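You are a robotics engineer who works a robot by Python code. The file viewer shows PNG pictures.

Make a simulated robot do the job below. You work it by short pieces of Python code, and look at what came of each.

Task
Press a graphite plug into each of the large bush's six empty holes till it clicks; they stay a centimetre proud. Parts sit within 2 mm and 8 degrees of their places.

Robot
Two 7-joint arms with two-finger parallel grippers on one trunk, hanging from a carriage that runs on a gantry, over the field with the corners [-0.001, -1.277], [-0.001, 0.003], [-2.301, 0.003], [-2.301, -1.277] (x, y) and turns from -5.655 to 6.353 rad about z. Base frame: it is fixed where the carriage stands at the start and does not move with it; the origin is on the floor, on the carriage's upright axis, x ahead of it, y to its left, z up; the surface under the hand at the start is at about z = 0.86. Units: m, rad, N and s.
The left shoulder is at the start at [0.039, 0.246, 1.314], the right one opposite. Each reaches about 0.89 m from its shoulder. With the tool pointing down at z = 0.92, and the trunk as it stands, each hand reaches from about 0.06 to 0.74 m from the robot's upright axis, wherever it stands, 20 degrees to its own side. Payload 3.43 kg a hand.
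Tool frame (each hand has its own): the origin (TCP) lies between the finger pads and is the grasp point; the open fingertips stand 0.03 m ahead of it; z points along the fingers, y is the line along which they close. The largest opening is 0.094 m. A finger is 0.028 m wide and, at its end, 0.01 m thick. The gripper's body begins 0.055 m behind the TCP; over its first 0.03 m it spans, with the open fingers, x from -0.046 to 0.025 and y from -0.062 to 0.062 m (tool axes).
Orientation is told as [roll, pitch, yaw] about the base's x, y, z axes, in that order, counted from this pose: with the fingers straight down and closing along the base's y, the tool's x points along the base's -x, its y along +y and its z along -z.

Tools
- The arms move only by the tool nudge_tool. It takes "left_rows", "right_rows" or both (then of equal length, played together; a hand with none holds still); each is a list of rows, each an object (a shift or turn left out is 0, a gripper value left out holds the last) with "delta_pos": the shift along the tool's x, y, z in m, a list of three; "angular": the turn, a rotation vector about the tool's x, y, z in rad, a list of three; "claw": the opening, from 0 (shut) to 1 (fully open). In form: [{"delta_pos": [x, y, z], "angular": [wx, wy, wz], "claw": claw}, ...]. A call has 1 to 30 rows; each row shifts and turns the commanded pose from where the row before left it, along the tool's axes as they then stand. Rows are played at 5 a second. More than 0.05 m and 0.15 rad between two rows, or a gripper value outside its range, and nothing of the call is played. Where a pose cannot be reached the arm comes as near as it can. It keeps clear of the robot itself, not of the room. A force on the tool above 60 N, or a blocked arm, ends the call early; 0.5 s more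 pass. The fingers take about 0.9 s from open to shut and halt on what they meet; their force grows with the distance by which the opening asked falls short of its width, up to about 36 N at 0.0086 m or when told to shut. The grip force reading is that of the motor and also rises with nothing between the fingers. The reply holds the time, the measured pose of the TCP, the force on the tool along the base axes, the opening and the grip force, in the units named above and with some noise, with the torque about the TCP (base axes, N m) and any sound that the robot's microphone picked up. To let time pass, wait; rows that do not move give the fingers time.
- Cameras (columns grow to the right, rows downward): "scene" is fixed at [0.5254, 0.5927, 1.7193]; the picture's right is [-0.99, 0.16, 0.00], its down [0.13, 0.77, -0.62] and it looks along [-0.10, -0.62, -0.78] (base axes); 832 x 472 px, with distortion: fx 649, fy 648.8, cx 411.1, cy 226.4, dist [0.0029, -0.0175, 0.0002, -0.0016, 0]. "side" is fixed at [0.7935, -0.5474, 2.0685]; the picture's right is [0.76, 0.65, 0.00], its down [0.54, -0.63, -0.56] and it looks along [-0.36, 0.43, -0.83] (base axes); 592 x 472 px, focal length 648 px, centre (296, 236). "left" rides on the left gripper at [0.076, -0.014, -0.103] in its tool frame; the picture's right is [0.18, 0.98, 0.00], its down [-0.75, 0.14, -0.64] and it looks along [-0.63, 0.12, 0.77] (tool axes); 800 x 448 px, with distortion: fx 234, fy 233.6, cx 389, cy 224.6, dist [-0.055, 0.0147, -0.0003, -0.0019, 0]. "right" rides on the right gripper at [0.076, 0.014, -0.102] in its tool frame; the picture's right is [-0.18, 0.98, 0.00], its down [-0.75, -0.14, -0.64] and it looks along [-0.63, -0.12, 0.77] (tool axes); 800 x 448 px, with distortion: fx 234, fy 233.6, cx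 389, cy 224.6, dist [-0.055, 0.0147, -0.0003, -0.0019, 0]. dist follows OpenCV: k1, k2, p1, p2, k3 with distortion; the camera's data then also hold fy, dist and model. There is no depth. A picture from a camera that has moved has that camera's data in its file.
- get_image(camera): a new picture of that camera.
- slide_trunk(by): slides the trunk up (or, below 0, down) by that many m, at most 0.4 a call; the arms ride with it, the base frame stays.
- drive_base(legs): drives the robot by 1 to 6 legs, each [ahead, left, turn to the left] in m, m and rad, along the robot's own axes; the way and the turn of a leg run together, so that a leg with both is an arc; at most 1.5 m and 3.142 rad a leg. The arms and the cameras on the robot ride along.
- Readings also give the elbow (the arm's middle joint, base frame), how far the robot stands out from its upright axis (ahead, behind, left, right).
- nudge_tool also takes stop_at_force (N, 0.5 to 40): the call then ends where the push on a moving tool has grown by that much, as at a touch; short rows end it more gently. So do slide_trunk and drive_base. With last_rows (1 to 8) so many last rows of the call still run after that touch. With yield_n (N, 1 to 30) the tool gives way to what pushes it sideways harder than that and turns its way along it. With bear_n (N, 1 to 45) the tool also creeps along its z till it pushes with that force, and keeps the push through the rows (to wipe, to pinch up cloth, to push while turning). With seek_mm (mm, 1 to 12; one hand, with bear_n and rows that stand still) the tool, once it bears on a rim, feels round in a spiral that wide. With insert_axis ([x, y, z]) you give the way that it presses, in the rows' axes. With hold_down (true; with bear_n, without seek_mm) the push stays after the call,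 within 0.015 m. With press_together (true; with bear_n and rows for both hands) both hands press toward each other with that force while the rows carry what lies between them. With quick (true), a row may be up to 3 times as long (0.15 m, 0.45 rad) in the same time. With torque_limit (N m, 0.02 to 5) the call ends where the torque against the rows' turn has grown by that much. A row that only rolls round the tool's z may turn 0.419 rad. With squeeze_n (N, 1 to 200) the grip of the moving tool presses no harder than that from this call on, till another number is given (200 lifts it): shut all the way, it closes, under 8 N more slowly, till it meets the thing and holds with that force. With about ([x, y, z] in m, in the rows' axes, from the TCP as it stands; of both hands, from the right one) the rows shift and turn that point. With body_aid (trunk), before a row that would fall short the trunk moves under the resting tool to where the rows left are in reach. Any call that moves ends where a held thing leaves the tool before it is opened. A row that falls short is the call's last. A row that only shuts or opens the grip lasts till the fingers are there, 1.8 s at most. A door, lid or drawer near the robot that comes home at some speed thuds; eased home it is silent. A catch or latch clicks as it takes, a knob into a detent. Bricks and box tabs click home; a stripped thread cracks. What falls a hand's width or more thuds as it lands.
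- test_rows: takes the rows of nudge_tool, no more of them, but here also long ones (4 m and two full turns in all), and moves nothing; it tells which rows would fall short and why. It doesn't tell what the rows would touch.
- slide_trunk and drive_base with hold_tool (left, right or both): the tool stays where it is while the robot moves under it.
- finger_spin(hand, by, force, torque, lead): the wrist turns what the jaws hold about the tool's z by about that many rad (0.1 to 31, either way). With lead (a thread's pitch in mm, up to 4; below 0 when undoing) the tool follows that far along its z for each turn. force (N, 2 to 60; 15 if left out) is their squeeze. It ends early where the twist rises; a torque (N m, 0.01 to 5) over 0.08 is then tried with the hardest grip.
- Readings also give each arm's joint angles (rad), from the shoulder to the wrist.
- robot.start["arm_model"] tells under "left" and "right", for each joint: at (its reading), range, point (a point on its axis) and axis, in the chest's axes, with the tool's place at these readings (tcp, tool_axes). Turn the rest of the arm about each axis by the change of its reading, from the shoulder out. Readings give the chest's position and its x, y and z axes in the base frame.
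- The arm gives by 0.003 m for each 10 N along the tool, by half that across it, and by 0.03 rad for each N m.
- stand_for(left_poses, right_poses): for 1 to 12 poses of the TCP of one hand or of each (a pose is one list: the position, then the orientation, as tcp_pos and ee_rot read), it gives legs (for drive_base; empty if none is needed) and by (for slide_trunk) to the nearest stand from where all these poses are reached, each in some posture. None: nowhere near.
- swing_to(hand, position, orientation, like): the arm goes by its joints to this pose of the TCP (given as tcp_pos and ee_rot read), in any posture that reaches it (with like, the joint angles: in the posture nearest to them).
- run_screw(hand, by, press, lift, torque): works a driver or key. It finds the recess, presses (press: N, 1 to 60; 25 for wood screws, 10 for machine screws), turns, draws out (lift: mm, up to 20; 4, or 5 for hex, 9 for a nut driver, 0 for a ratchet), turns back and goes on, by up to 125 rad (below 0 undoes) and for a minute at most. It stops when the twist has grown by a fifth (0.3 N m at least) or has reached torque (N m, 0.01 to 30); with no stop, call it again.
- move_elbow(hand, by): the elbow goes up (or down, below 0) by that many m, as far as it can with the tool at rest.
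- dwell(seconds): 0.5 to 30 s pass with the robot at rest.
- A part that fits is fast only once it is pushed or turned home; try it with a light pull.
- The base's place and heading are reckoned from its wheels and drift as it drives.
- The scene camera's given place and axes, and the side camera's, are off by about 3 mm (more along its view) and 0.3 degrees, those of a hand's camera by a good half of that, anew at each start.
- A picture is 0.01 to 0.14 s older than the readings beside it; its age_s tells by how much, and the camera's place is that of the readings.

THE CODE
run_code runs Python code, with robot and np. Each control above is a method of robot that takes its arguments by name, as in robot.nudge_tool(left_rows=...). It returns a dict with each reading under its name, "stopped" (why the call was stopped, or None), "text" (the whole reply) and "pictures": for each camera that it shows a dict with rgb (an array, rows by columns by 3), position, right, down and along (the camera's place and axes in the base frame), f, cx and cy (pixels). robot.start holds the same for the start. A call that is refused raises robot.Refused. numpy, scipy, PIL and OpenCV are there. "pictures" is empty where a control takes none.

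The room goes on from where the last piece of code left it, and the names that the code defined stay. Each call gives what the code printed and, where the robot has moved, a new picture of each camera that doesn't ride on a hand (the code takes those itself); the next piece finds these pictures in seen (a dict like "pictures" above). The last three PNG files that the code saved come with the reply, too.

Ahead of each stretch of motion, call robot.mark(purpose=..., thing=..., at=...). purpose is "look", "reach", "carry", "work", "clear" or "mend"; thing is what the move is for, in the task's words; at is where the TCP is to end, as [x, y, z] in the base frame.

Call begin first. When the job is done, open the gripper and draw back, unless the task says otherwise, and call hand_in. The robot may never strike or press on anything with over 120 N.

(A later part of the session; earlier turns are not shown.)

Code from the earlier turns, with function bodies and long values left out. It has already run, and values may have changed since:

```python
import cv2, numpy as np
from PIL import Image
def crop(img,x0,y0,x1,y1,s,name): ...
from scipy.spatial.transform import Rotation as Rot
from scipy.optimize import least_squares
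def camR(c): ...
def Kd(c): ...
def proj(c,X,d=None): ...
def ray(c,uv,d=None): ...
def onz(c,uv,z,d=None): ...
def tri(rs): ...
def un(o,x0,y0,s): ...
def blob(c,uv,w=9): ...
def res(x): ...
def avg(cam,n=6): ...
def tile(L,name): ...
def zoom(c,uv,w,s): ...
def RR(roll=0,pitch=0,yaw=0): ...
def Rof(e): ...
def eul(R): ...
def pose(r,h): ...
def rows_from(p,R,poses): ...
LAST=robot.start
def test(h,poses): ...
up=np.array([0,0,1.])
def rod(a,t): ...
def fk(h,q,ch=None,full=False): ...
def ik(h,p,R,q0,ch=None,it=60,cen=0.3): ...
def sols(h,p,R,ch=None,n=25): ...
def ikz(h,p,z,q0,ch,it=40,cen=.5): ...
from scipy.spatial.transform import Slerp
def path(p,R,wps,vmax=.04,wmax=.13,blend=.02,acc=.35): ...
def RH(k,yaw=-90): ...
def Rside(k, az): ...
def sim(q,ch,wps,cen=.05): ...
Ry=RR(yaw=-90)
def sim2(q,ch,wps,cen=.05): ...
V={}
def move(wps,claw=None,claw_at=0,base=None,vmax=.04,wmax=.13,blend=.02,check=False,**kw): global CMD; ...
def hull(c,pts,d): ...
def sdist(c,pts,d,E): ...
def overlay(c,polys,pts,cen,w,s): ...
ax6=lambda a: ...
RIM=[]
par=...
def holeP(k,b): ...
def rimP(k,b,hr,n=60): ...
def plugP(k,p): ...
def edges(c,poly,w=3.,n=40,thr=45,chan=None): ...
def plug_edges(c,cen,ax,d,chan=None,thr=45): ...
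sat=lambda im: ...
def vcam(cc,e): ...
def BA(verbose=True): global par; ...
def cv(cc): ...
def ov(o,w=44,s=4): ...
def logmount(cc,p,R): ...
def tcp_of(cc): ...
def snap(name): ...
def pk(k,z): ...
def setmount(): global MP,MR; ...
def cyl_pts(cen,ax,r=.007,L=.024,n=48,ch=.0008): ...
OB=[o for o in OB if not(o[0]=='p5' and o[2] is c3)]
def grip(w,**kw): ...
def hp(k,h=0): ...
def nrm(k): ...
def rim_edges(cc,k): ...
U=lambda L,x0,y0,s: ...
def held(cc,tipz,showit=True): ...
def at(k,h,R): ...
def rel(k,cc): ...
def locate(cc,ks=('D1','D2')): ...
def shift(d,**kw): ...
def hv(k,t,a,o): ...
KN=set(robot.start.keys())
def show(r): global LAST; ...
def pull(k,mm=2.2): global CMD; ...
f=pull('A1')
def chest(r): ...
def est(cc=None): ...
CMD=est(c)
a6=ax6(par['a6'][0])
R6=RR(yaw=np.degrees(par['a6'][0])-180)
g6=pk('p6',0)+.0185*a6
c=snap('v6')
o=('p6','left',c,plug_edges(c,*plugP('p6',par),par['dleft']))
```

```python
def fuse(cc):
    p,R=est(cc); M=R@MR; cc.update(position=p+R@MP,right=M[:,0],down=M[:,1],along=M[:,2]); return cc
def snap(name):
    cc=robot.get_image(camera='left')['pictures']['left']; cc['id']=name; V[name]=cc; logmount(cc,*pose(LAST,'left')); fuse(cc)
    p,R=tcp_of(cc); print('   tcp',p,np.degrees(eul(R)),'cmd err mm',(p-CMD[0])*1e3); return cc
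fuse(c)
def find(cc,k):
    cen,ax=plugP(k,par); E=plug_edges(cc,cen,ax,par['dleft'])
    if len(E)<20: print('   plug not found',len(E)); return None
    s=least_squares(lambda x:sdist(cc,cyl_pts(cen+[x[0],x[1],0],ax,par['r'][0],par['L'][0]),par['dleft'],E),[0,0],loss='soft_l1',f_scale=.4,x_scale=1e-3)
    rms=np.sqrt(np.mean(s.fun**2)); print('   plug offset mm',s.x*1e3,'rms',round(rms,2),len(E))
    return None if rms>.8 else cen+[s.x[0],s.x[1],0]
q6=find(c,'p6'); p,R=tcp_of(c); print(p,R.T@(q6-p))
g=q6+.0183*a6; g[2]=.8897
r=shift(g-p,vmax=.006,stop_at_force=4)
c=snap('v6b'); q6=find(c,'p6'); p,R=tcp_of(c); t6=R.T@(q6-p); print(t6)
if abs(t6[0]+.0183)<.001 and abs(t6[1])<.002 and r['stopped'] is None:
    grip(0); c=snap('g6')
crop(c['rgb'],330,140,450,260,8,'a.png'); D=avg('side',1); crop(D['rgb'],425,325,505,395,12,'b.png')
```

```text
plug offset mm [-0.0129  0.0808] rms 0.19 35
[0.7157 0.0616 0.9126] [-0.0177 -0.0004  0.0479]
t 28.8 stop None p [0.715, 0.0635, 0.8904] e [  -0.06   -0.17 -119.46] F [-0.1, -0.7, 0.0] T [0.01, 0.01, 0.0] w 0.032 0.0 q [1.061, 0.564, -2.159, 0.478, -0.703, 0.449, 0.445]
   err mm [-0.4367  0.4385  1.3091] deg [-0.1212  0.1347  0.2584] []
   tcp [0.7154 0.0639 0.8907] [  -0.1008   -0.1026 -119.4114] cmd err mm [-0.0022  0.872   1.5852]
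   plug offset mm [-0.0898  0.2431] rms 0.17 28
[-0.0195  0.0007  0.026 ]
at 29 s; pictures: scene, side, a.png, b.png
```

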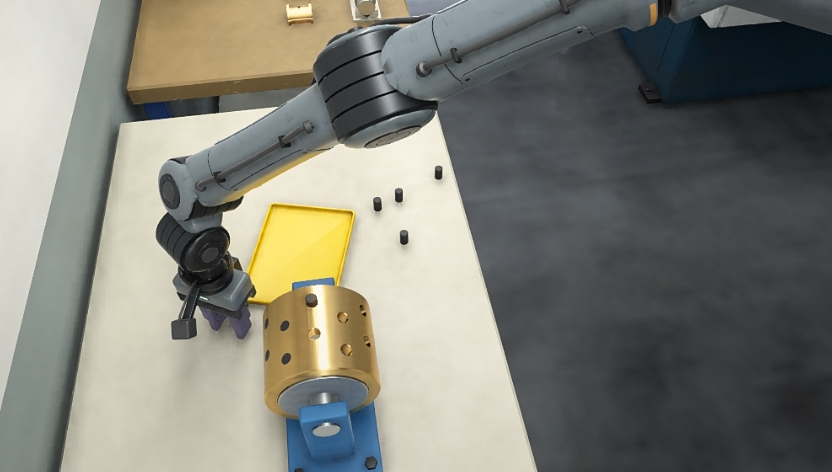

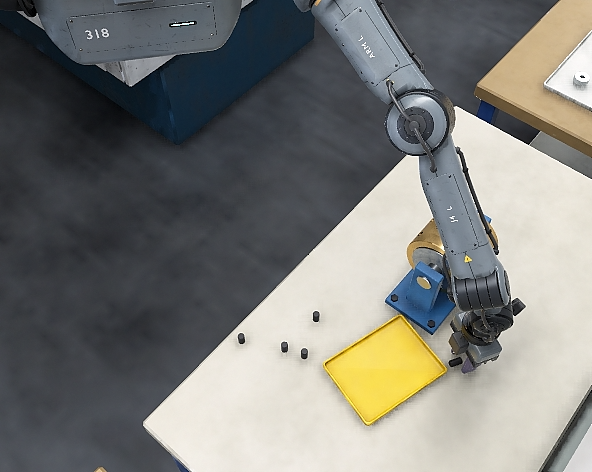

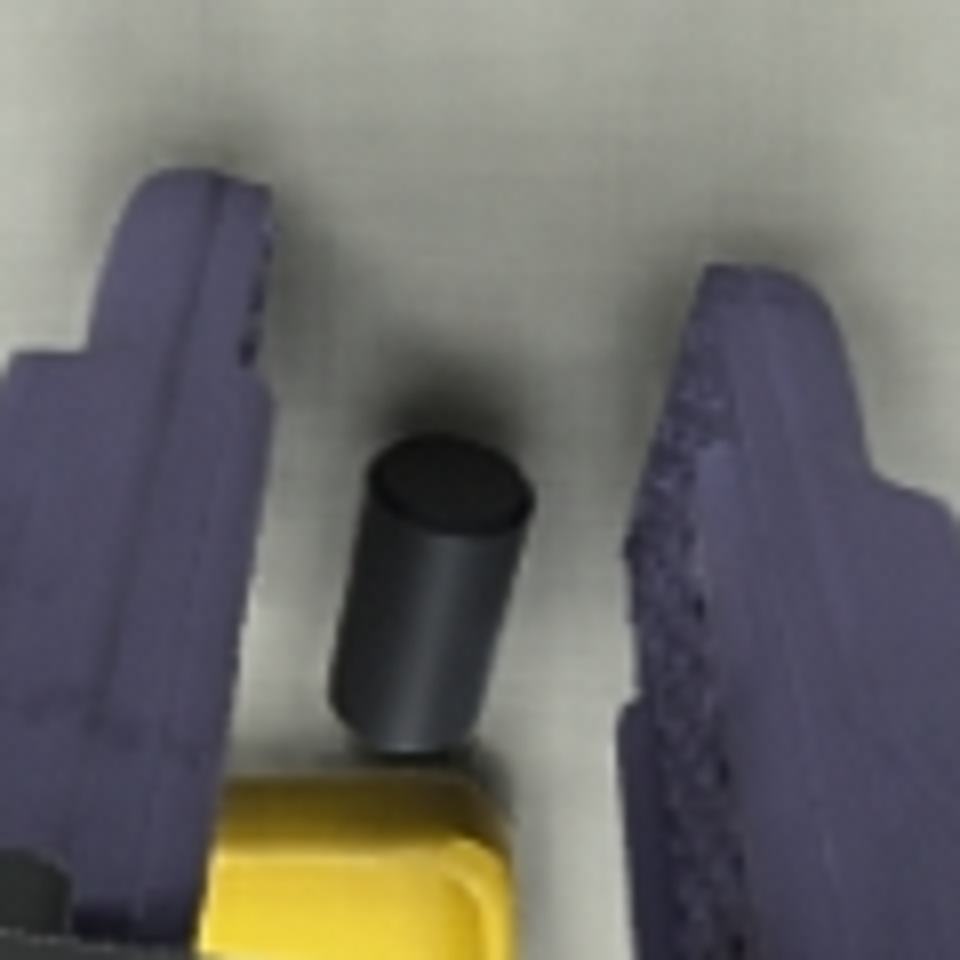

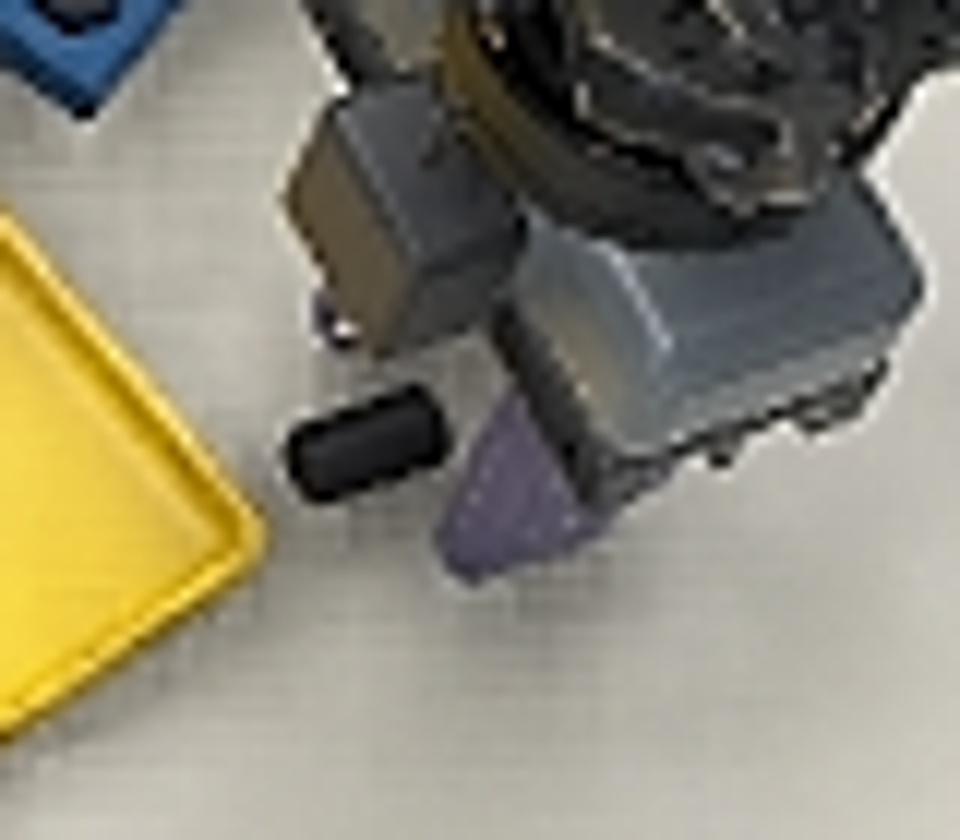

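```python
d=np.array([-.0011,.0004,.0013])
r=show(robot.nudge_tool(left_rows=[{'delta_pos':list(map(float,d))},{'claw':0}])); CMD=(CMD[0]+CMD[1]@d,CMD[1])
c=snap('g6'); p,R=tcp_of(c); t6=R.T@(q6-p); print(t6)
tile([overlay(c,[hull(c,cyl_pts(q6,a6,.0069,.0247),par['dleft'])[0]],[],np.array([388,200]),50,9)],'a.png')
tip=np.array([t6[0]-.0124,0,t6[2]])
for az in [-180,-172,-165]:
    Rs=Rside('C2',az); test('left',[(p+[0,0,.2],R6),([.60,.10,1.14],Rot.from_matrix([R6,Rs]).mean().as_matrix()),at('C2',.05,Rs),at('C2',-.02,Rs)])
```

```text
t 29.6 stop None p [0.7157, 0.0619, 0.8889] e [  -0.06    0.06 -119.52] F [2.6, 0.1, 2.5] T [-0.01, -0.04, -0.02] w 0.0124 36.6 q [1.058, 0.557, -2.161, 0.469, -0.7, 0.45, 0.447]
   tcp [0.716  0.0621 0.8895] [   0.0247    0.0702 -119.4564] cmd err mm [0.7423 0.2036 1.6594]
[-0.0183 -0.0007  0.0247]
left every row is in reach
left every row is in reach
left every row is in reach
at 30 s; pictures: scene, side, a.png
```

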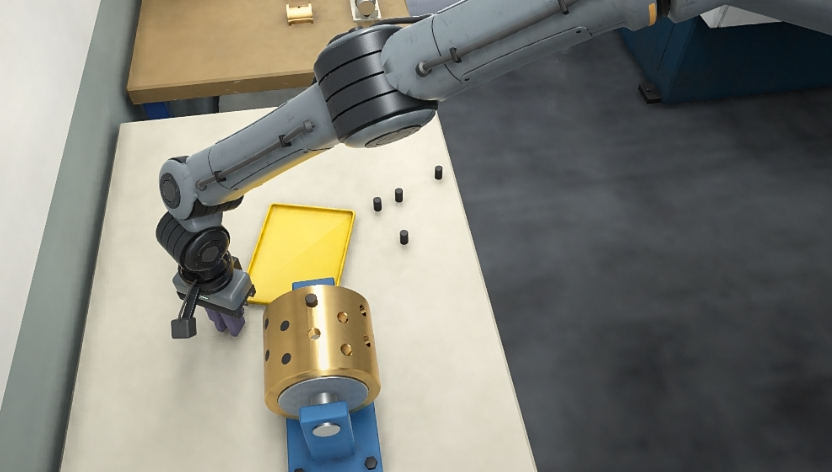

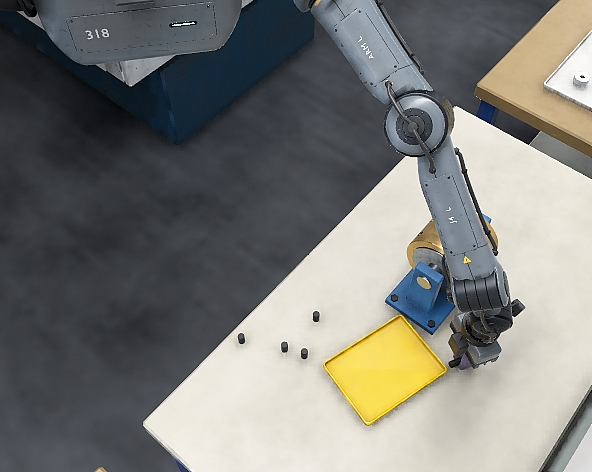

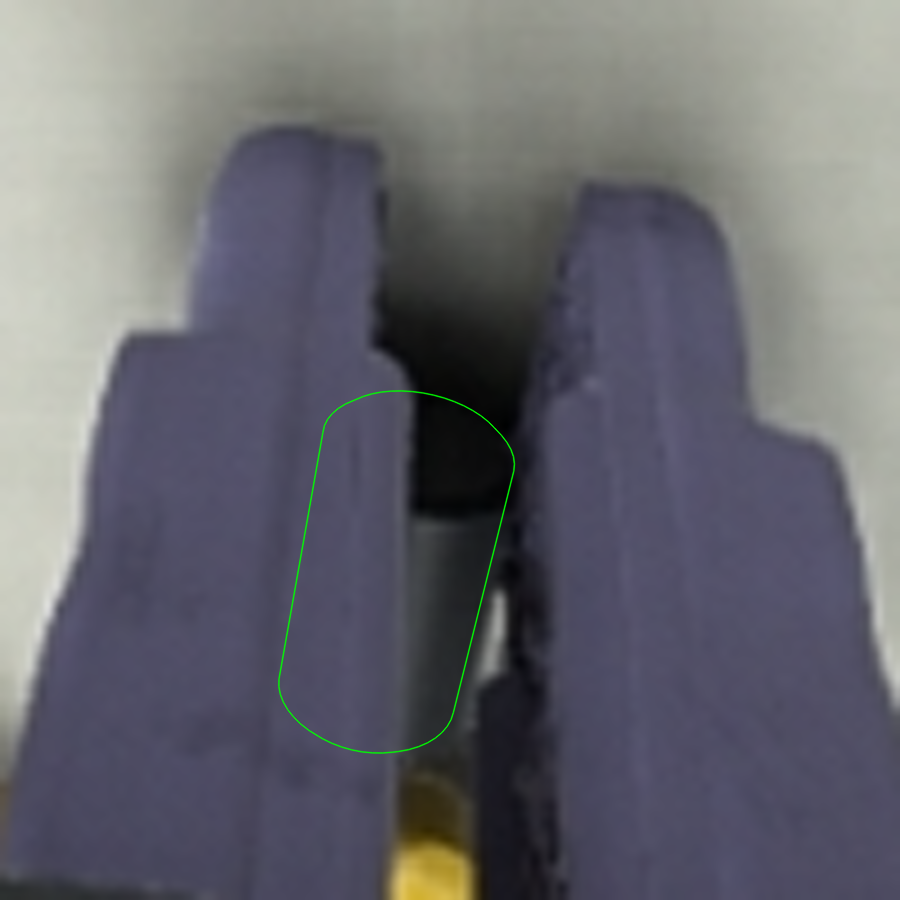

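```python
def box(x0,x1,y0,y1,z0,z1,n=7): return np.array(np.meshgrid(np.linspace(x0,x1,n),np.linspace(y0,y1,n),np.linspace(z0,z1,n))).reshape(3,-1).T
def hand(w,plug=None):
    H={'tips':np.vstack([box(-.014,.014,s*w/2,s*(w/2+.01),.005,.03) for s in(-1,1)]),'fing':np.vstack([box(-.016,.016,s*w/2,s*(w/2+.02),-.055,.007) for s in(-1,1)]),
       'body':box(-.048,.03,-.064,.064,-.2,-.055,13),'cam':box(.05,.1,-.036,.01,-.13,-.085)}
    if plug is not None: H['plug']=plug
    return H
IN=['A1']; STAND=['p1','p2','p3','p4']
def sdbox(Q,lo,hi): return np.linalg.norm(np.maximum(0,np.maximum(np.array(lo)-Q,Q-np.array(hi))),axis=1)
def sdcyl(Q,cen,ax,r,hl):
    d=Q-cen; a=d@ax; rr=np.linalg.norm(d-np.outer(a,ax),axis=1); return np.hypot(np.maximum(0,rr-r),np.maximum(0,np.abs(a)-hl))
def clear(ps,w,plug=None):
    b=par['bush']; out={}
    for nm,Hh in hand(w,plug).items():
        Q=np.vstack([p+Hh@R.T for p,R in ps])
        D={'bush':sdcyl(Q,b[:3],np.array([0,1.,0]),.07,.06),'post':np.minimum(sdbox(Q,[.552,.096,.86],[.605,.116,1.005]),sdbox(Q,[.552,.268,.86],[.605,.289,1.005])),'table':Q[:,2]-.859}
        for k in IN: D[k]=sdcyl(Q,hp(k),nrm(k),.007,.011)
        for k in STAND: D[k]=sdcyl(Q,plugP(k,par)[0],up,.007,.0125)
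        k=min(D,key=lambda k:D[k].min()); out[nm]=(k,round(float(D[k].min())*1e3,1),int(D[k].argmin()//len(Hh)))
    print('   clear',len(ps),out); return min(v[1] for v in out.values())
Rs=Rside('C2',-175); pl=cyl_pts(tip+[.0124,0,0],np.array([1.,0,0]))
mix=lambda A,B,t:Slerp([0,1],Rot.from_matrix([A,B]))(t).as_matrix()
W=[(CMD[0]+[0,0,.05],R6),([.69,.06,1.09],mix(R6,Rs,.2)),([.53,.15,1.125],mix(R6,Rs,.75)),at('C2',.04,Rs),at('C2',.012,Rs)]
m=clear(path(*CMD,W,blend=.015)[2:],.014,pl); clear([at('C2',-.0145,Rs)],.026)
if m>8:
    robot.mark(purpose='carry',thing='graphite plug',at=list(map(float,W[-1][0])))
    r=move(W,blend=.015,check=True)
    c=snap('h6'); Image.fromarray(c['rgb']).save('a.png')
    S=avg('scene',1); D=avg('side',1); p,R=tcp_of(c)
    tile([overlay(cc,[proj(cc,rimP(k,par['bush'],.008),par['d'+cn]) for k in ['C2','C1']]+[hull(cc,p+pl@R.T,par['d'+cn])[0]],[],proj(cc,hp('C2'),par['d'+cn])[0],w,s) for cn,cc,w,s in [('left',c,70,5),('scene',S,35,10)]],'b.png')
```

```text
clear 20 {'tips': ('bush', 28.6, 19), 'fing': ('bush', 27.7, 19), 'body': ('A1', 24.9, 19), 'cam': ('bush', 71.3, 0), 'plug': ('bush', 12.3, 19)}
   clear 1 {'tips': ('bush', 2.1, 0), 'fing': ('bush', 1.6, 0), 'body': ('A1', 11.0, 0), 'cam': ('A1', 101.8, 0)}
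t 34.5 stop None p [0.4927, 0.2052, 1.0564] e [-4.58 29.97  0.34] F [-0.1, -0.1, -0.1] T [0.02, 0.0, 0.01] w 0.0124 36.1 q [1.396, 1.44, -2.047, 1.669, -1.19, 0.38, 2.457]
   err mm [-0.8691 -0.346   2.5179] deg [ 0.3607 -0.0332  0.1357] []
   tcp [0.4932 0.2058 1.0566] [-4.6313 29.9705  0.3199] cmd err mm [-0.3988  0.2098  2.6716]
at 34 s; pictures: scene, side, a.png, b.png
```

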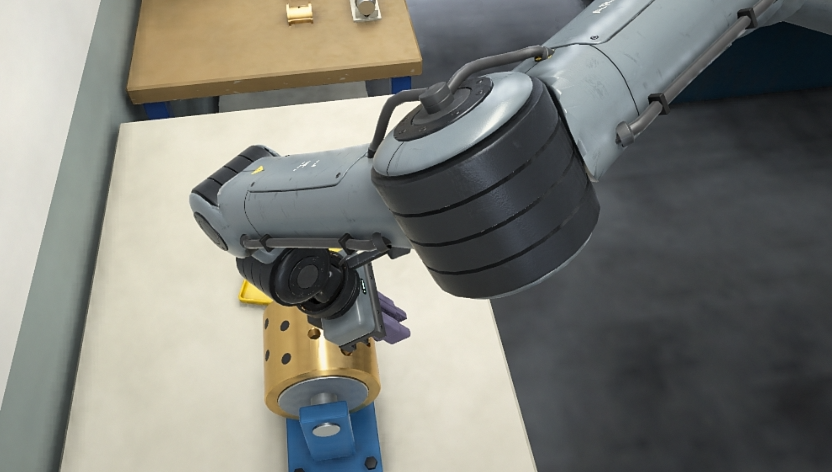

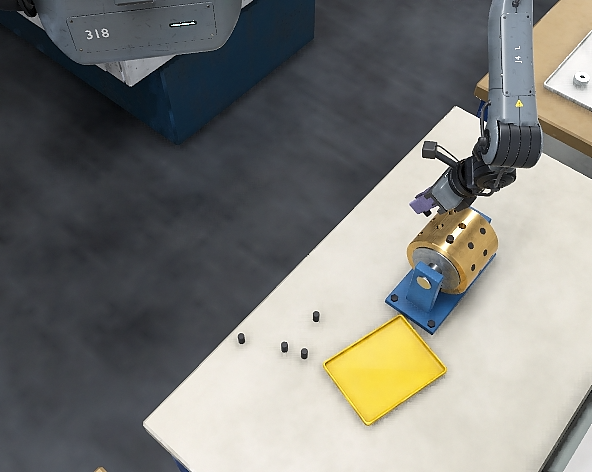

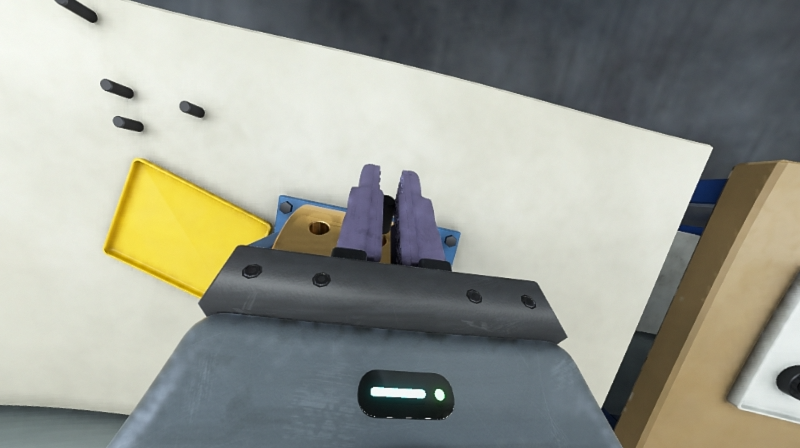

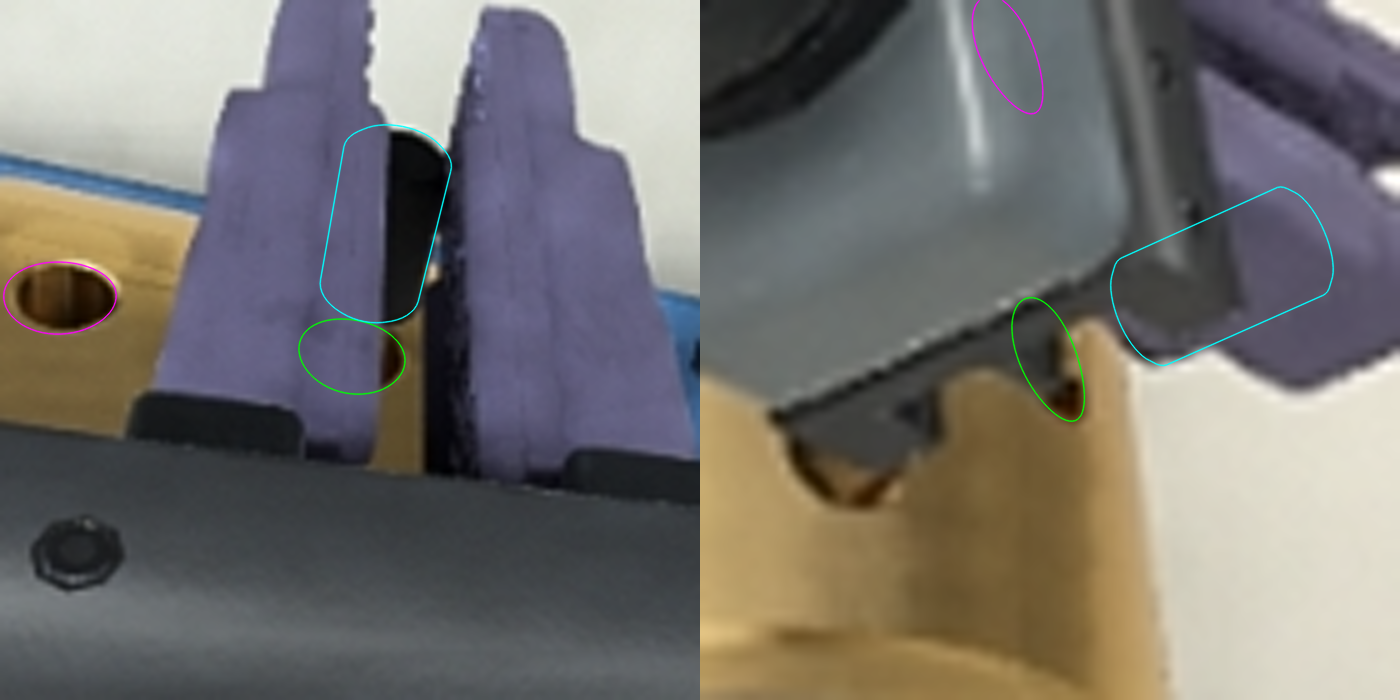

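```python
for k in ['p2','p3','p4']: OB.append((k,'left',c,plug_edges(c,*plugP(k,par),par['dleft'])))
for nm in ['v6','v6b']: OB.append(('p6','left',V[nm],plug_edges(V[nm],*plugP('p6',par),par['dleft'])))
for nm in ['h1b','h1c','h1e']:
    for k in ['D1','D2']: RIM.append((k,'left',V[nm],rim_edges(V[nm],k)))
par.pop('eh1d',None)
BA()
p,R=tcp_of(cv(c)); o=rel('C2',c)
tile([overlay(cc,[proj(cv(cc),rimP(k,par['bush'],.008),par['d'+cn]) for k in ['C2','C1']]+[hull(cv(cc),p+pl@R.T,par['d'+cn])[0]],[],cen,w,s) for cn,cc,w,s,cen in [('left',c,50,8,np.array([352,222])),('side',D,20,20,np.array([428,214]))]],'b.png')
tile([zoom(c,(319,229),20,16),(255*(zoom(c,(385,216),32,10)/255.)**.5).astype(np.uint8)],'a.png')
```

```text
[('rimA2left', 2.7)]
zt [0.8584] +- [0.0011]
L [0.0248] +- [0.0001]
r [0.0069] +- [0.0001]
tray [0.0043] +- [0.0005]
a6 [1.0515] +- [0.0082]
bush [ 0.5782  0.1925  0.9773 -0.001   0.0026  0.0699  0.022 ] +- [0.0004 0.0005 0.001  0.0019 0.0037 0.0002 0.0001]
fx [0.0128] +- [0.0006]
hr [0.008  0.0068] +- [0.0001 0.    ]
bias [-0.1099 -0.1007 -0.1091 -0.1606] +- [0.0613 0.062  0.0738 0.0739]
dscene [ 0.0003  0.0012 -0.0031  0.0004 -0.0004  0.0011] +- [0.0012 0.0015 0.0017 0.0014 0.0012 0.0015]
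dside [ 0.0001 -0.0001 -0.0017  0.0002  0.0007  0.0003] +- [0.0018 0.0018 0.0019 0.0015 0.0014 0.0013]
dleft [ 0.0007 -0.0008  0.0011 -0.      0.0005 -0.0005] +- [0.0003 0.0006 0.0009 0.0012 0.0012 0.0012]
dright [ 0.0004  0.0002  0.0007  0.0003 -0.0003  0.0026] +- [0.001  0.0009 0.0013 0.0018 0.0018 0.0021]
p1 [ 0.349  -0.1915] +- [0.0006 0.0007]
p2 [ 0.4275 -0.1494] +- [0.0005 0.0006]
p3 [ 0.4669 -0.1349] +- [0.0005 0.0006]
p4 [ 0.4329 -0.0563] +- [0.0005 0.0006]
p5 [ 0.6194 -0.0355] +- [0.0004 0.0006]
p5old [ 0.6231 -0.0961] +- [0.0004 0.0006]
p6 [0.706  0.0466] +- [0.0004 0.0005]
ev2 [ 0.0004  0.0002  0.0005 -0.0004  0.0002  0.    ] +- [0.0004 0.0004 0.0005 0.0013 0.0013 0.0011]
er0 [ 0.0001  0.0001 -0.      0.0004  0.     -0.0008] +- [0.0007 0.0007 0.0007 0.0015 0.0014 0.0016]
el0 [-0.0005  0.0001  0.0002  0.0005  0.0006  0.0002] +- [0.0007 0.0006 0.0007 0.0012 0.0013 0.0012]
ev1 [-0.0002 -0.0002 -0.0001 -0.0006  0.0005  0.    ] +- [0.0006 0.0006 0.0007 0.0012 0.0013 0.0013]
ev3 [ 0.0003  0.0002  0.0006 -0.0003  0.0001  0.0001] +- [0.0004 0.0004 0.0005 0.0012 0.0013 0.0011]
ev4 [ 0.     -0.0002 -0.0012  0.0003 -0.0006 -0.0005] +- [0.0004 0.0004 0.0005 0.0012 0.0013 0.0009]
eh1 [-0.0003 -0.0001 -0.0006 -0.      0.0001  0.0005] +- [0.0004 0.0004 0.0006 0.0014 0.0014 0.0014]
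eh1b [ 0.      0.0004 -0.0004  0.0004  0.0001 -0.0002] +- [0.0004 0.0004 0.0006 0.0015 0.0014 0.0014]
eh1c [ 0.0001 -0.0003  0.0005 -0.0004 -0.0002  0.0001] +- [0.0004 0.0004 0.0006 0.0015 0.0015 0.0014]
eh1e [ 0.0004 -0.0004  0.     -0.0004 -0.0002  0.0002] +- [0.0004 0.0004 0.0005 0.0015 0.0015 0.0014]
eh6 [-0.0002 -0.     -0.      0.0001  0.0004 -0.    ] +- [0.0006 0.0006 0.0006 0.0013 0.0014 0.0013]
ev6 [-0.0002  0.      0.0001 -0.      0.0001 -0.0001] +- [0.0004 0.0005 0.0006 0.0014 0.0015 0.0015]
ev6b [-0.0001 -0.      0.     -0.      0.      0.    ] +- [0.0004 0.0005 0.0006 0.0014 0.0015 0.0015]
   tip rel hole (tang,axial,out) mm [ 1.567   0.2795 12.9173]
at 34 s; pictures: b.png, a.png
```

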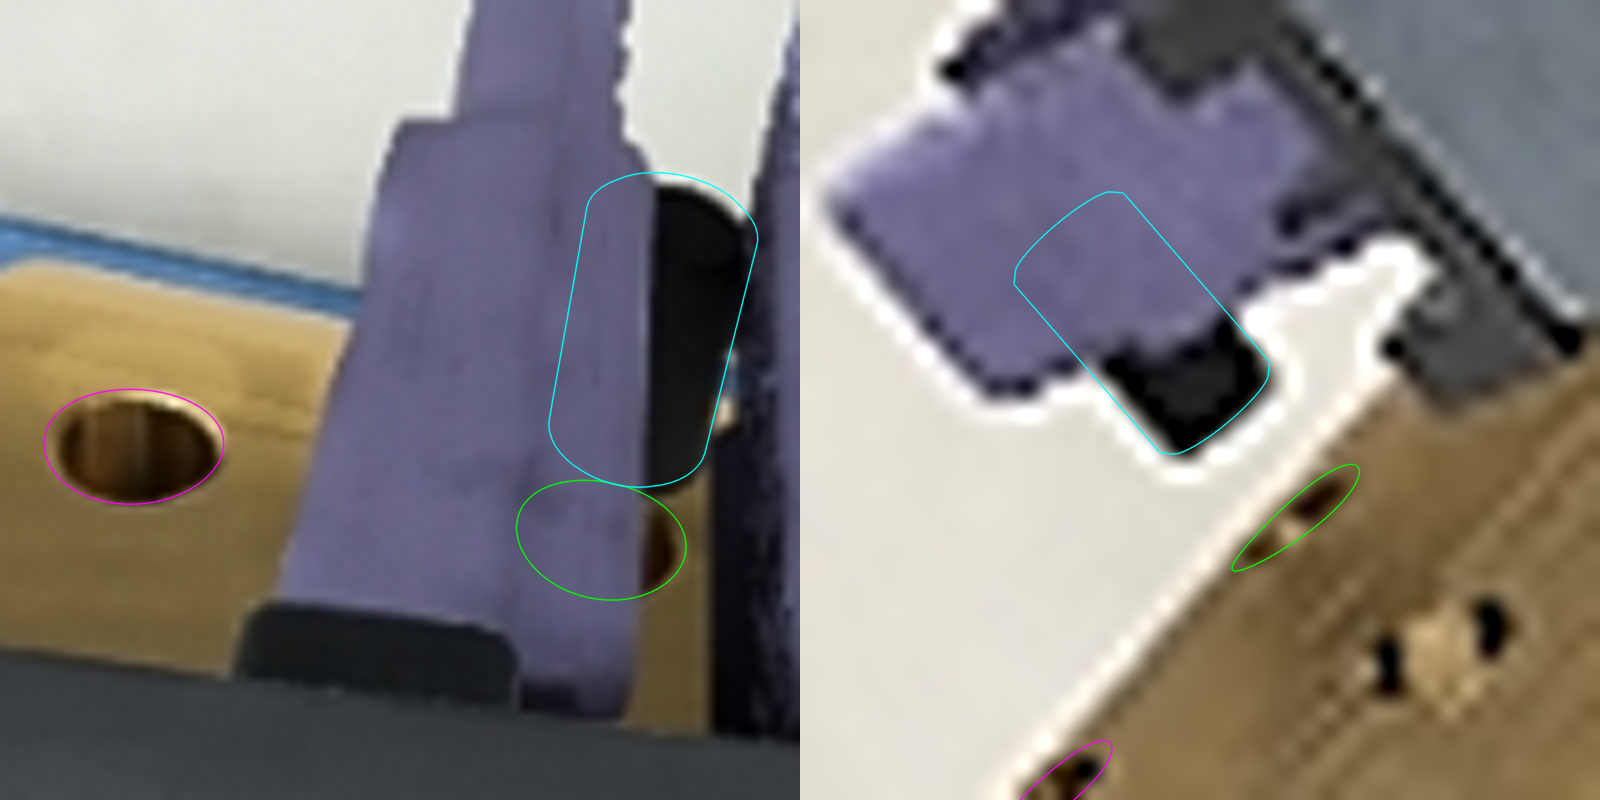

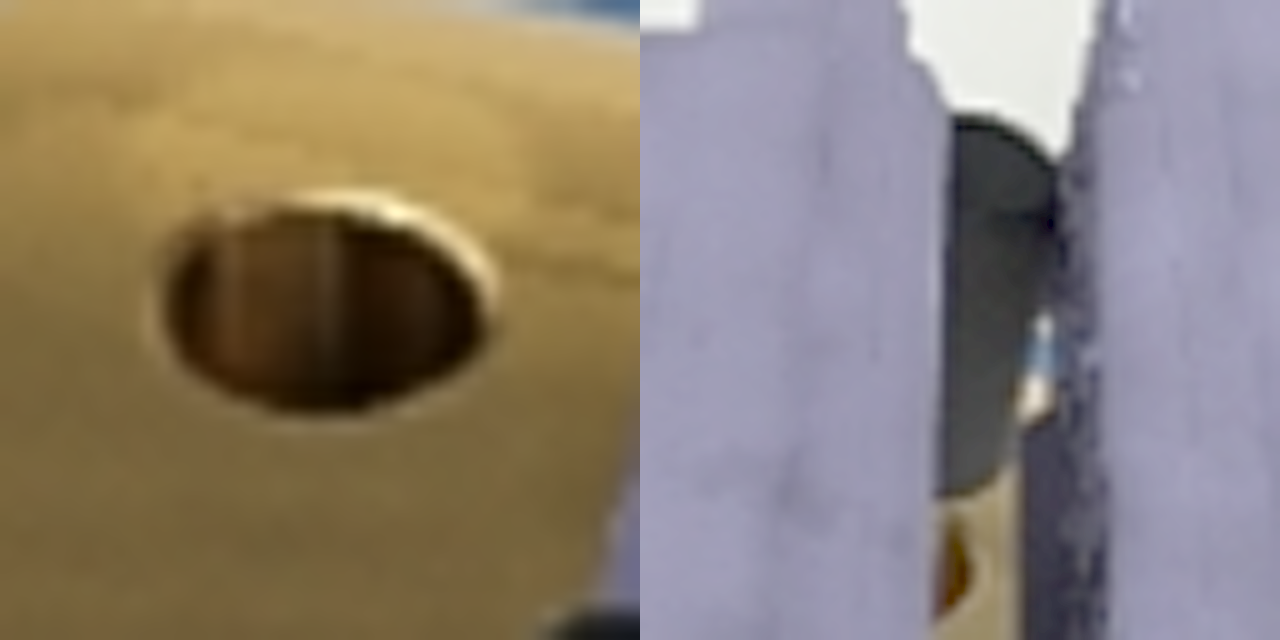

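```python
tip=np.array([-.0312,0,.0239]); pl=cyl_pts(tip+[.0124,0,0],np.array([1.,0,0])); o=rel('C2',c)
robot.mark(purpose='work',thing='graphite plug into the bush hole',at=list(map(float,at('C2',-.015,Rs)[0])))
r=shift(hv('C2',-o[0]+.3,-o[1],2.5-o[2]),vmax=.01)
c=snap('h6b'); o=rel('C2',c)
if np.hypot(o[0],o[1])<1.2:
    r=shift(hv('C2',0,0,-o[2]-12),vmax=.004,stop_at_force=6)
    c=snap('h6c'); o=rel('C2',c)
p,R=tcp_of(c); D=avg('side',1)
tile([overlay(cc,[proj(cv(cc),rimP(k,par['bush'],.008),par['d'+cn]) for k in ['C2','C1']]+[hull(cv(cc),p+pl@R.T,par['d'+cn])[0]],[],cen,w,s) for cn,cc,w,s,cen in [('left',c,50,8,np.array([352,222])),('side',D,20,20,np.array([428,214]))]],'b.png')
```

```text
tip rel hole (tang,axial,out) mm [ 2.3601  0.3493 12.4074]
t 35.3 stop None p [0.5, 0.2045, 1.049] e [-4.76 29.97  0.34] F [0.8, 1.1, 1.1] T [0.02, -0.01, -0.04] w 0.0124 36.2 q [1.382, 1.415, -2.051, 1.63, -1.175, 0.393, 2.447]
   err mm [-1.1364 -0.6892  1.8359] deg [ 0.2118 -0.0337  0.2216] []
   tcp [0.5001 0.2047 1.0497] [-4.6783 29.9671  0.3216] cmd err mm [-1.0484 -0.4928  2.5512]
   tip rel hole (tang,axial,out) mm [ 0.0287 -0.7317  2.7569]
t 37.1 stop None p [0.5137, 0.2065, 1.0416] e [-4.64 30.14  0.34] F [-1.2, -0.7, -0.1] T [0.04, 0.03, 0.04] w 0.0124 36.2 q [1.365, 1.372, -2.054, 1.555, -1.169, 0.422, 2.417]
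   err mm [-0.2356  1.3235  1.7808] deg [0.3103 0.1385 0.1639] []
   tcp [0.5137 0.206  1.0423] [-4.628  30.0847  0.3063] cmd err mm [-0.2271  0.8156  2.4647]
   tip rel hole (tang,axial,out) mm [  0.2959   0.5939 -12.7046]
at 37 s; pictures: scene, side, b.png
```

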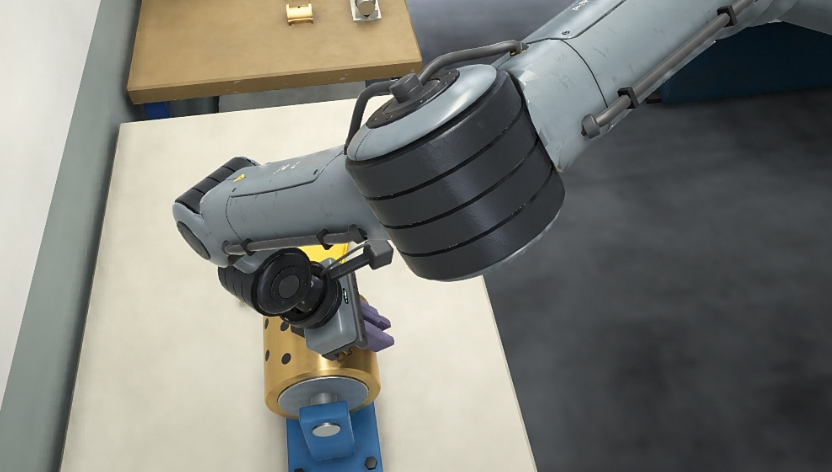

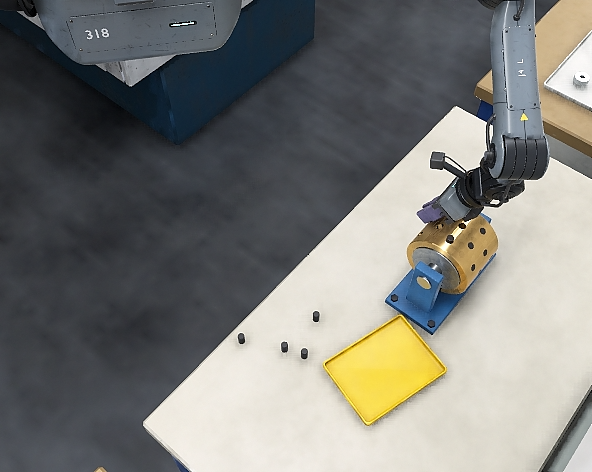

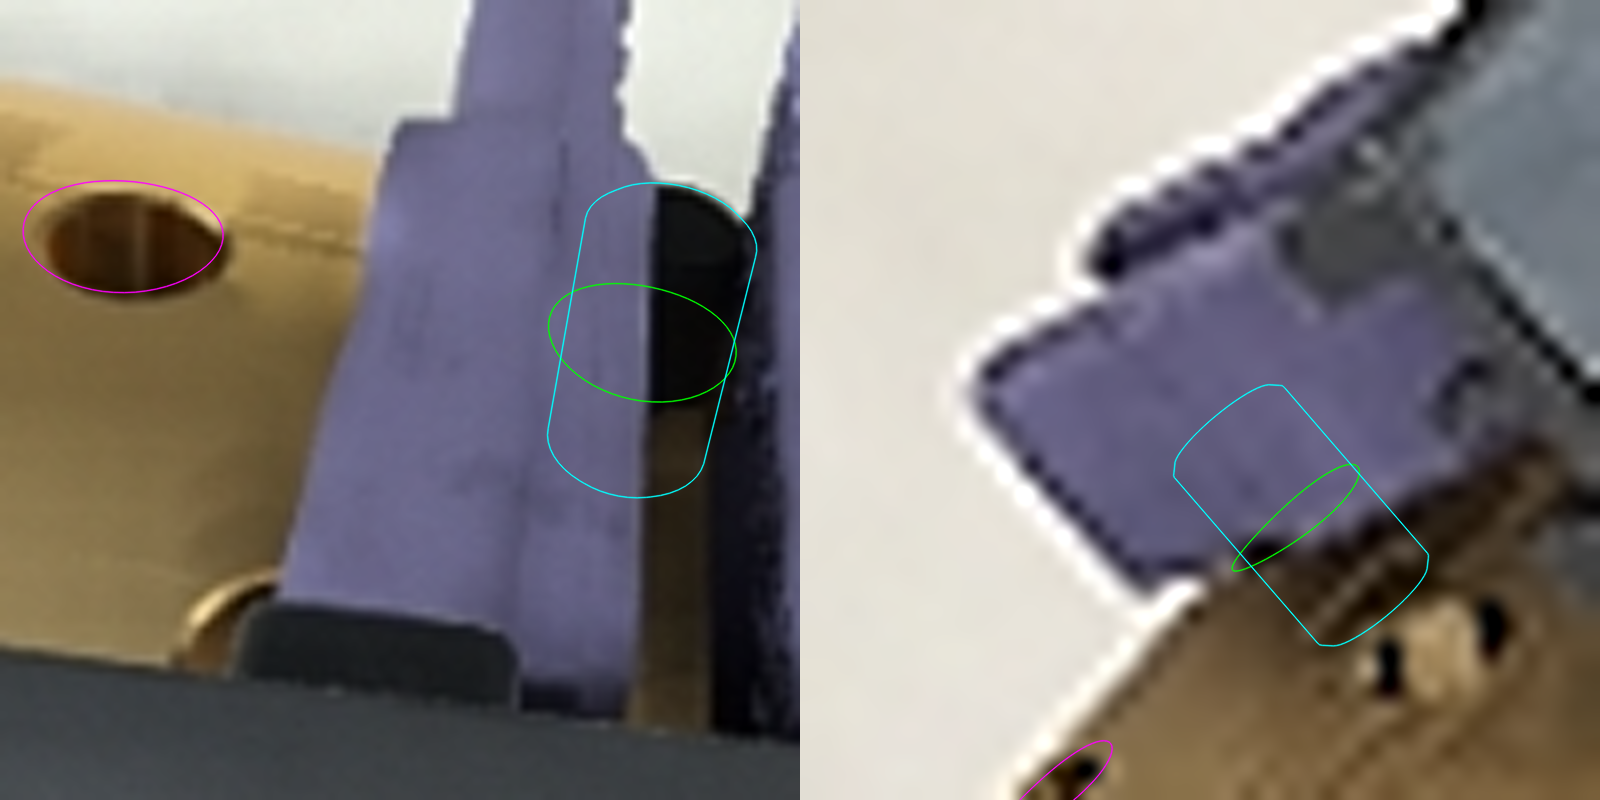

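```python
r=shift(hv('C2',0,0,-7),vmax=.001,stop_at_force=20)
c=snap('h6d'); o=rel('C2',c)
if 'snap' in r['text'] or 'click' in r['text']:
    f=pull('C2',1.6 if r['stopped'] else 5.5)
crop(c['rgb'],290,140,450,270,6,'a.png')
```

```text
t 39.3 stop None p [0.5159, 0.2047, 1.0389] e [-4.7  30.54  0.11] F [-9.8, 1.0, 10.2] T [0.0, 0.17, -0.08] w 0.0123 35.8 q [1.358, 1.356, -2.054, 1.527, -1.173, 0.44, 2.403]
   >> ['heard: snap']
   err mm [-4.1069 -0.4705  2.5649] deg [ 0.2601  0.5389 -0.0375] ['heard: snap']
   tcp [0.5161 0.2055 1.0399] [-4.6561 30.5408  0.1622] cmd err mm [-3.8771  0.3475  3.5252]
   tip rel hole (tang,axial,out) mm [ -0.849    0.0716 -15.8158]
t 40.4 stop None p [0.5157, 0.2047, 1.0389] e [-4.47 30.02  0.46] F [0.6, 1.8, -3.8] T [0.07, 0.08, -0.03] w 0.0123 35.8 q [1.358, 1.363, -2.051, 1.541, -1.168, 0.426, 2.414]
   >> ['left_mean force: [1.28, 2.08, -4.22]']
   pull force -3.2
at 40 s; pictures: scene, side, a.png
```

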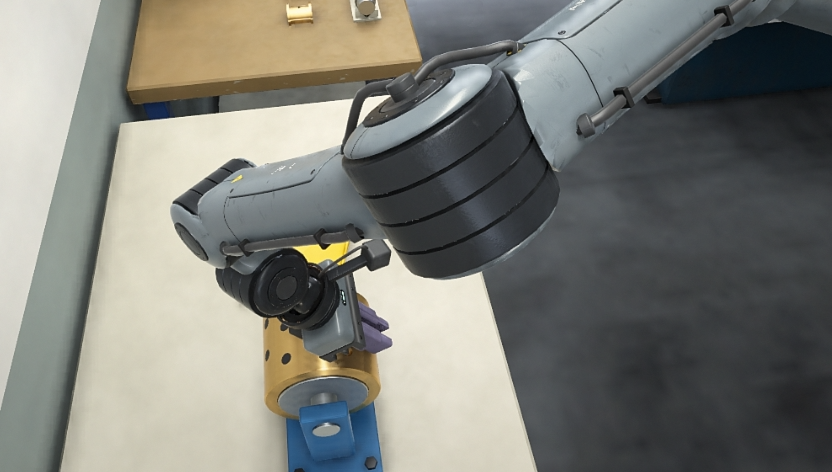

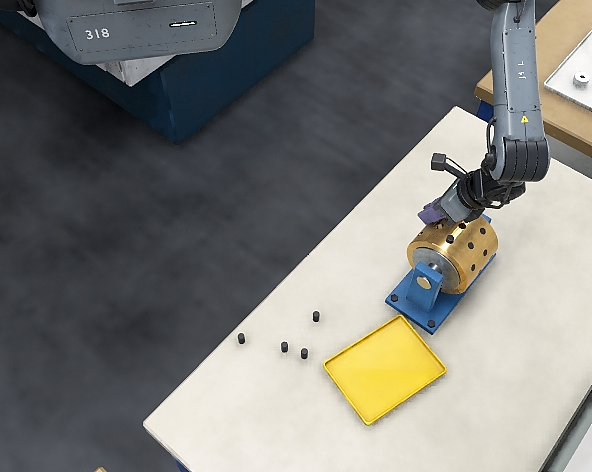

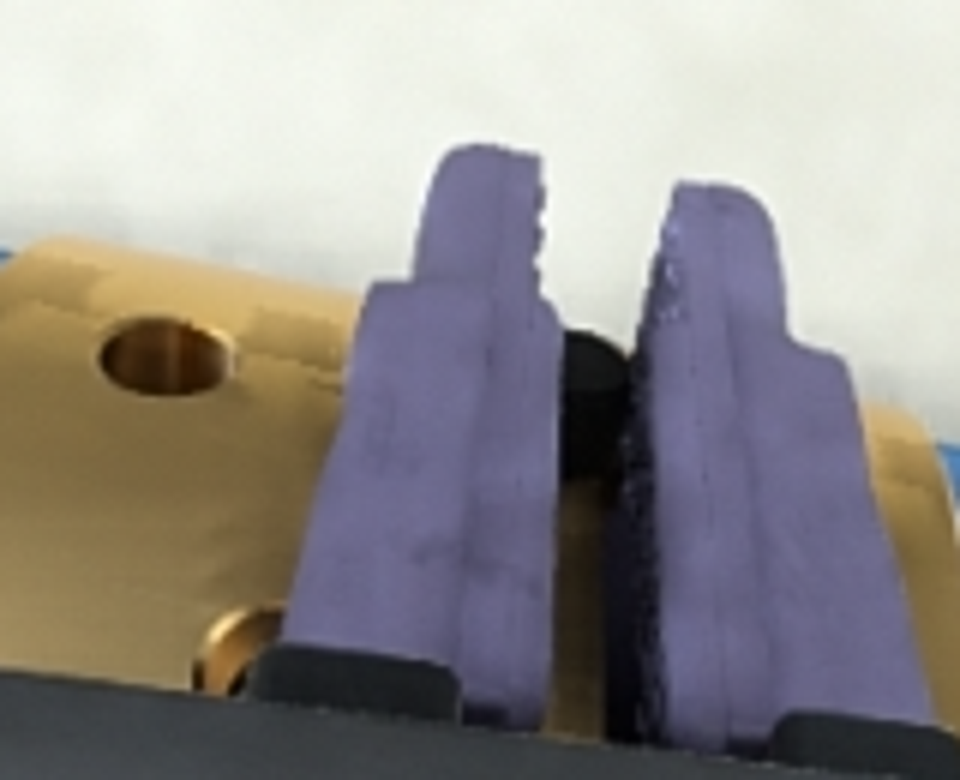

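```python
tip=np.array([0,0,.0468]); out0=(CMD[0]+.04*nrm('C2'),CMD[1])
for k in ['A2','B1','B2','C1']:
  for yaw in [-90,-130]:
    Rg=RR(yaw=yaw); Rk=RH(k,yaw); print(k,yaw,end=' ')
    test('left',[out0,(pk('p4',1.0),Rg),(pk('p4',.905),Rg),(pk('p4',1.0),Rg),(at(k,.06,Rk)[0]-[0,.03,0],mix(Rg,Rk,.6)),at(k,.03,Rk),at(k,-.02,Rk),at(k,.03,Rk),(pk('p1',1.0),Rg),(pk('p1',.905),Rg)])
```

```text
A2 -90 left every row is in reach
A2 -130 left every row is in reach
B1 -90 left every row is in reach
B1 -130 left every row is in reach
B2 -90 left every row is in reach
B2 -130 left every row is in reach
C1 -90 left every row is in reach
C1 -130 left every row is in reach
at 40 s; pictures: scene, side
```

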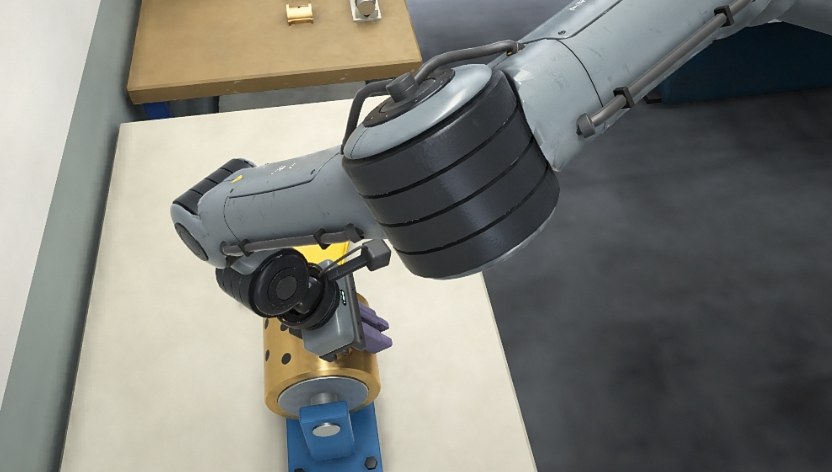

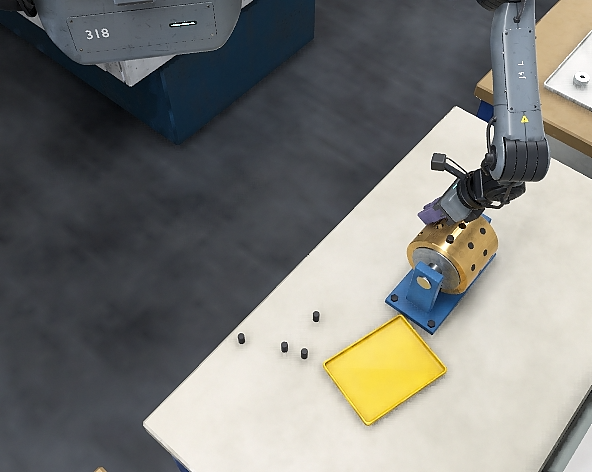

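```python
def fl(v): return [float(a) for a in v]
GZ=par['zt'][0]+par['L'][0]-.0078+.03; print(GZ)
robot.mark(purpose='clear',thing='graphite plug',at=fl(out0[0]))
grip(.028); IN.append('C2')
c=snap('h6e'); CMD=(tcp_of(c)[0],CMD[1])
W=[(CMD[0]+.04*nrm('C2'),CMD[1]),(pk('p4',.99),Ry),(pk('p4',GZ+.018),Ry)]
ps=path(*CMD,W,blend=.012); clear(ps[:2],.028); m=clear(ps[2:],.028)
robot.mark(purpose='reach',thing='graphite plug',at=fl(pk('p4',GZ)))
if m>5:
    r=move(W,blend=.012,check=True)
    c=snap('v7'); q=find(c,'p4'); Image.fromarray(c['rgb']).save('a.png')
```

```text
0.9053419486992289
t 41.6 stop None p [0.5158, 0.2045, 1.039] e [-4.64 30.02  0.29] F [-0.6, 0.2, 0.0] T [0.0, 0.04, 0.0] w 0.0282 0.1 q [1.356, 1.365, -2.049, 1.541, -1.168, 0.428, 2.41]
   >> ['left_mean force: [-0.12, 0.04, 0.15]']
   tcp [0.5162 0.2056 1.0402] [-4.6321 30.0216  0.2849] cmd err mm [0.9941 0.3863 1.135 ]
   clear 2 {'tips': ('C2', 7.1, 0), 'fing': ('bush', 9.8, 0), 'body': ('A1', 13.4, 0), 'cam': ('A1', 108.9, 0)}
   clear 16 {'tips': ('p4', 12.3, 15), 'fing': ('C2', 21.7, 1), 'body': ('bush', 17.1, 4), 'cam': ('bush', 112.4, 15)}
t 45.7 stop None p [0.4318, -0.0589, 0.9229] e [ -0.06   0.34 -89.73] F [0.4, 0.9, -0.2] T [0.01, -0.04, -0.01] w 0.0282 0.0 q [1.216, 0.665, -2.122, 1.662, -0.82, -0.337, 1.642]
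   err mm [-1.089  -2.6391 -0.4419] deg [0.3436 0.0581 0.275 ] []
   tcp [ 0.4314 -0.0585  0.9239] [ -0.0876   0.2473 -89.7655] cmd err mm [-1.4829 -2.2259  0.5973]
   plug offset mm [ 0.6494 -1.3925] rms 0.14 40
at 46 s; pictures: scene, side, a.png
```

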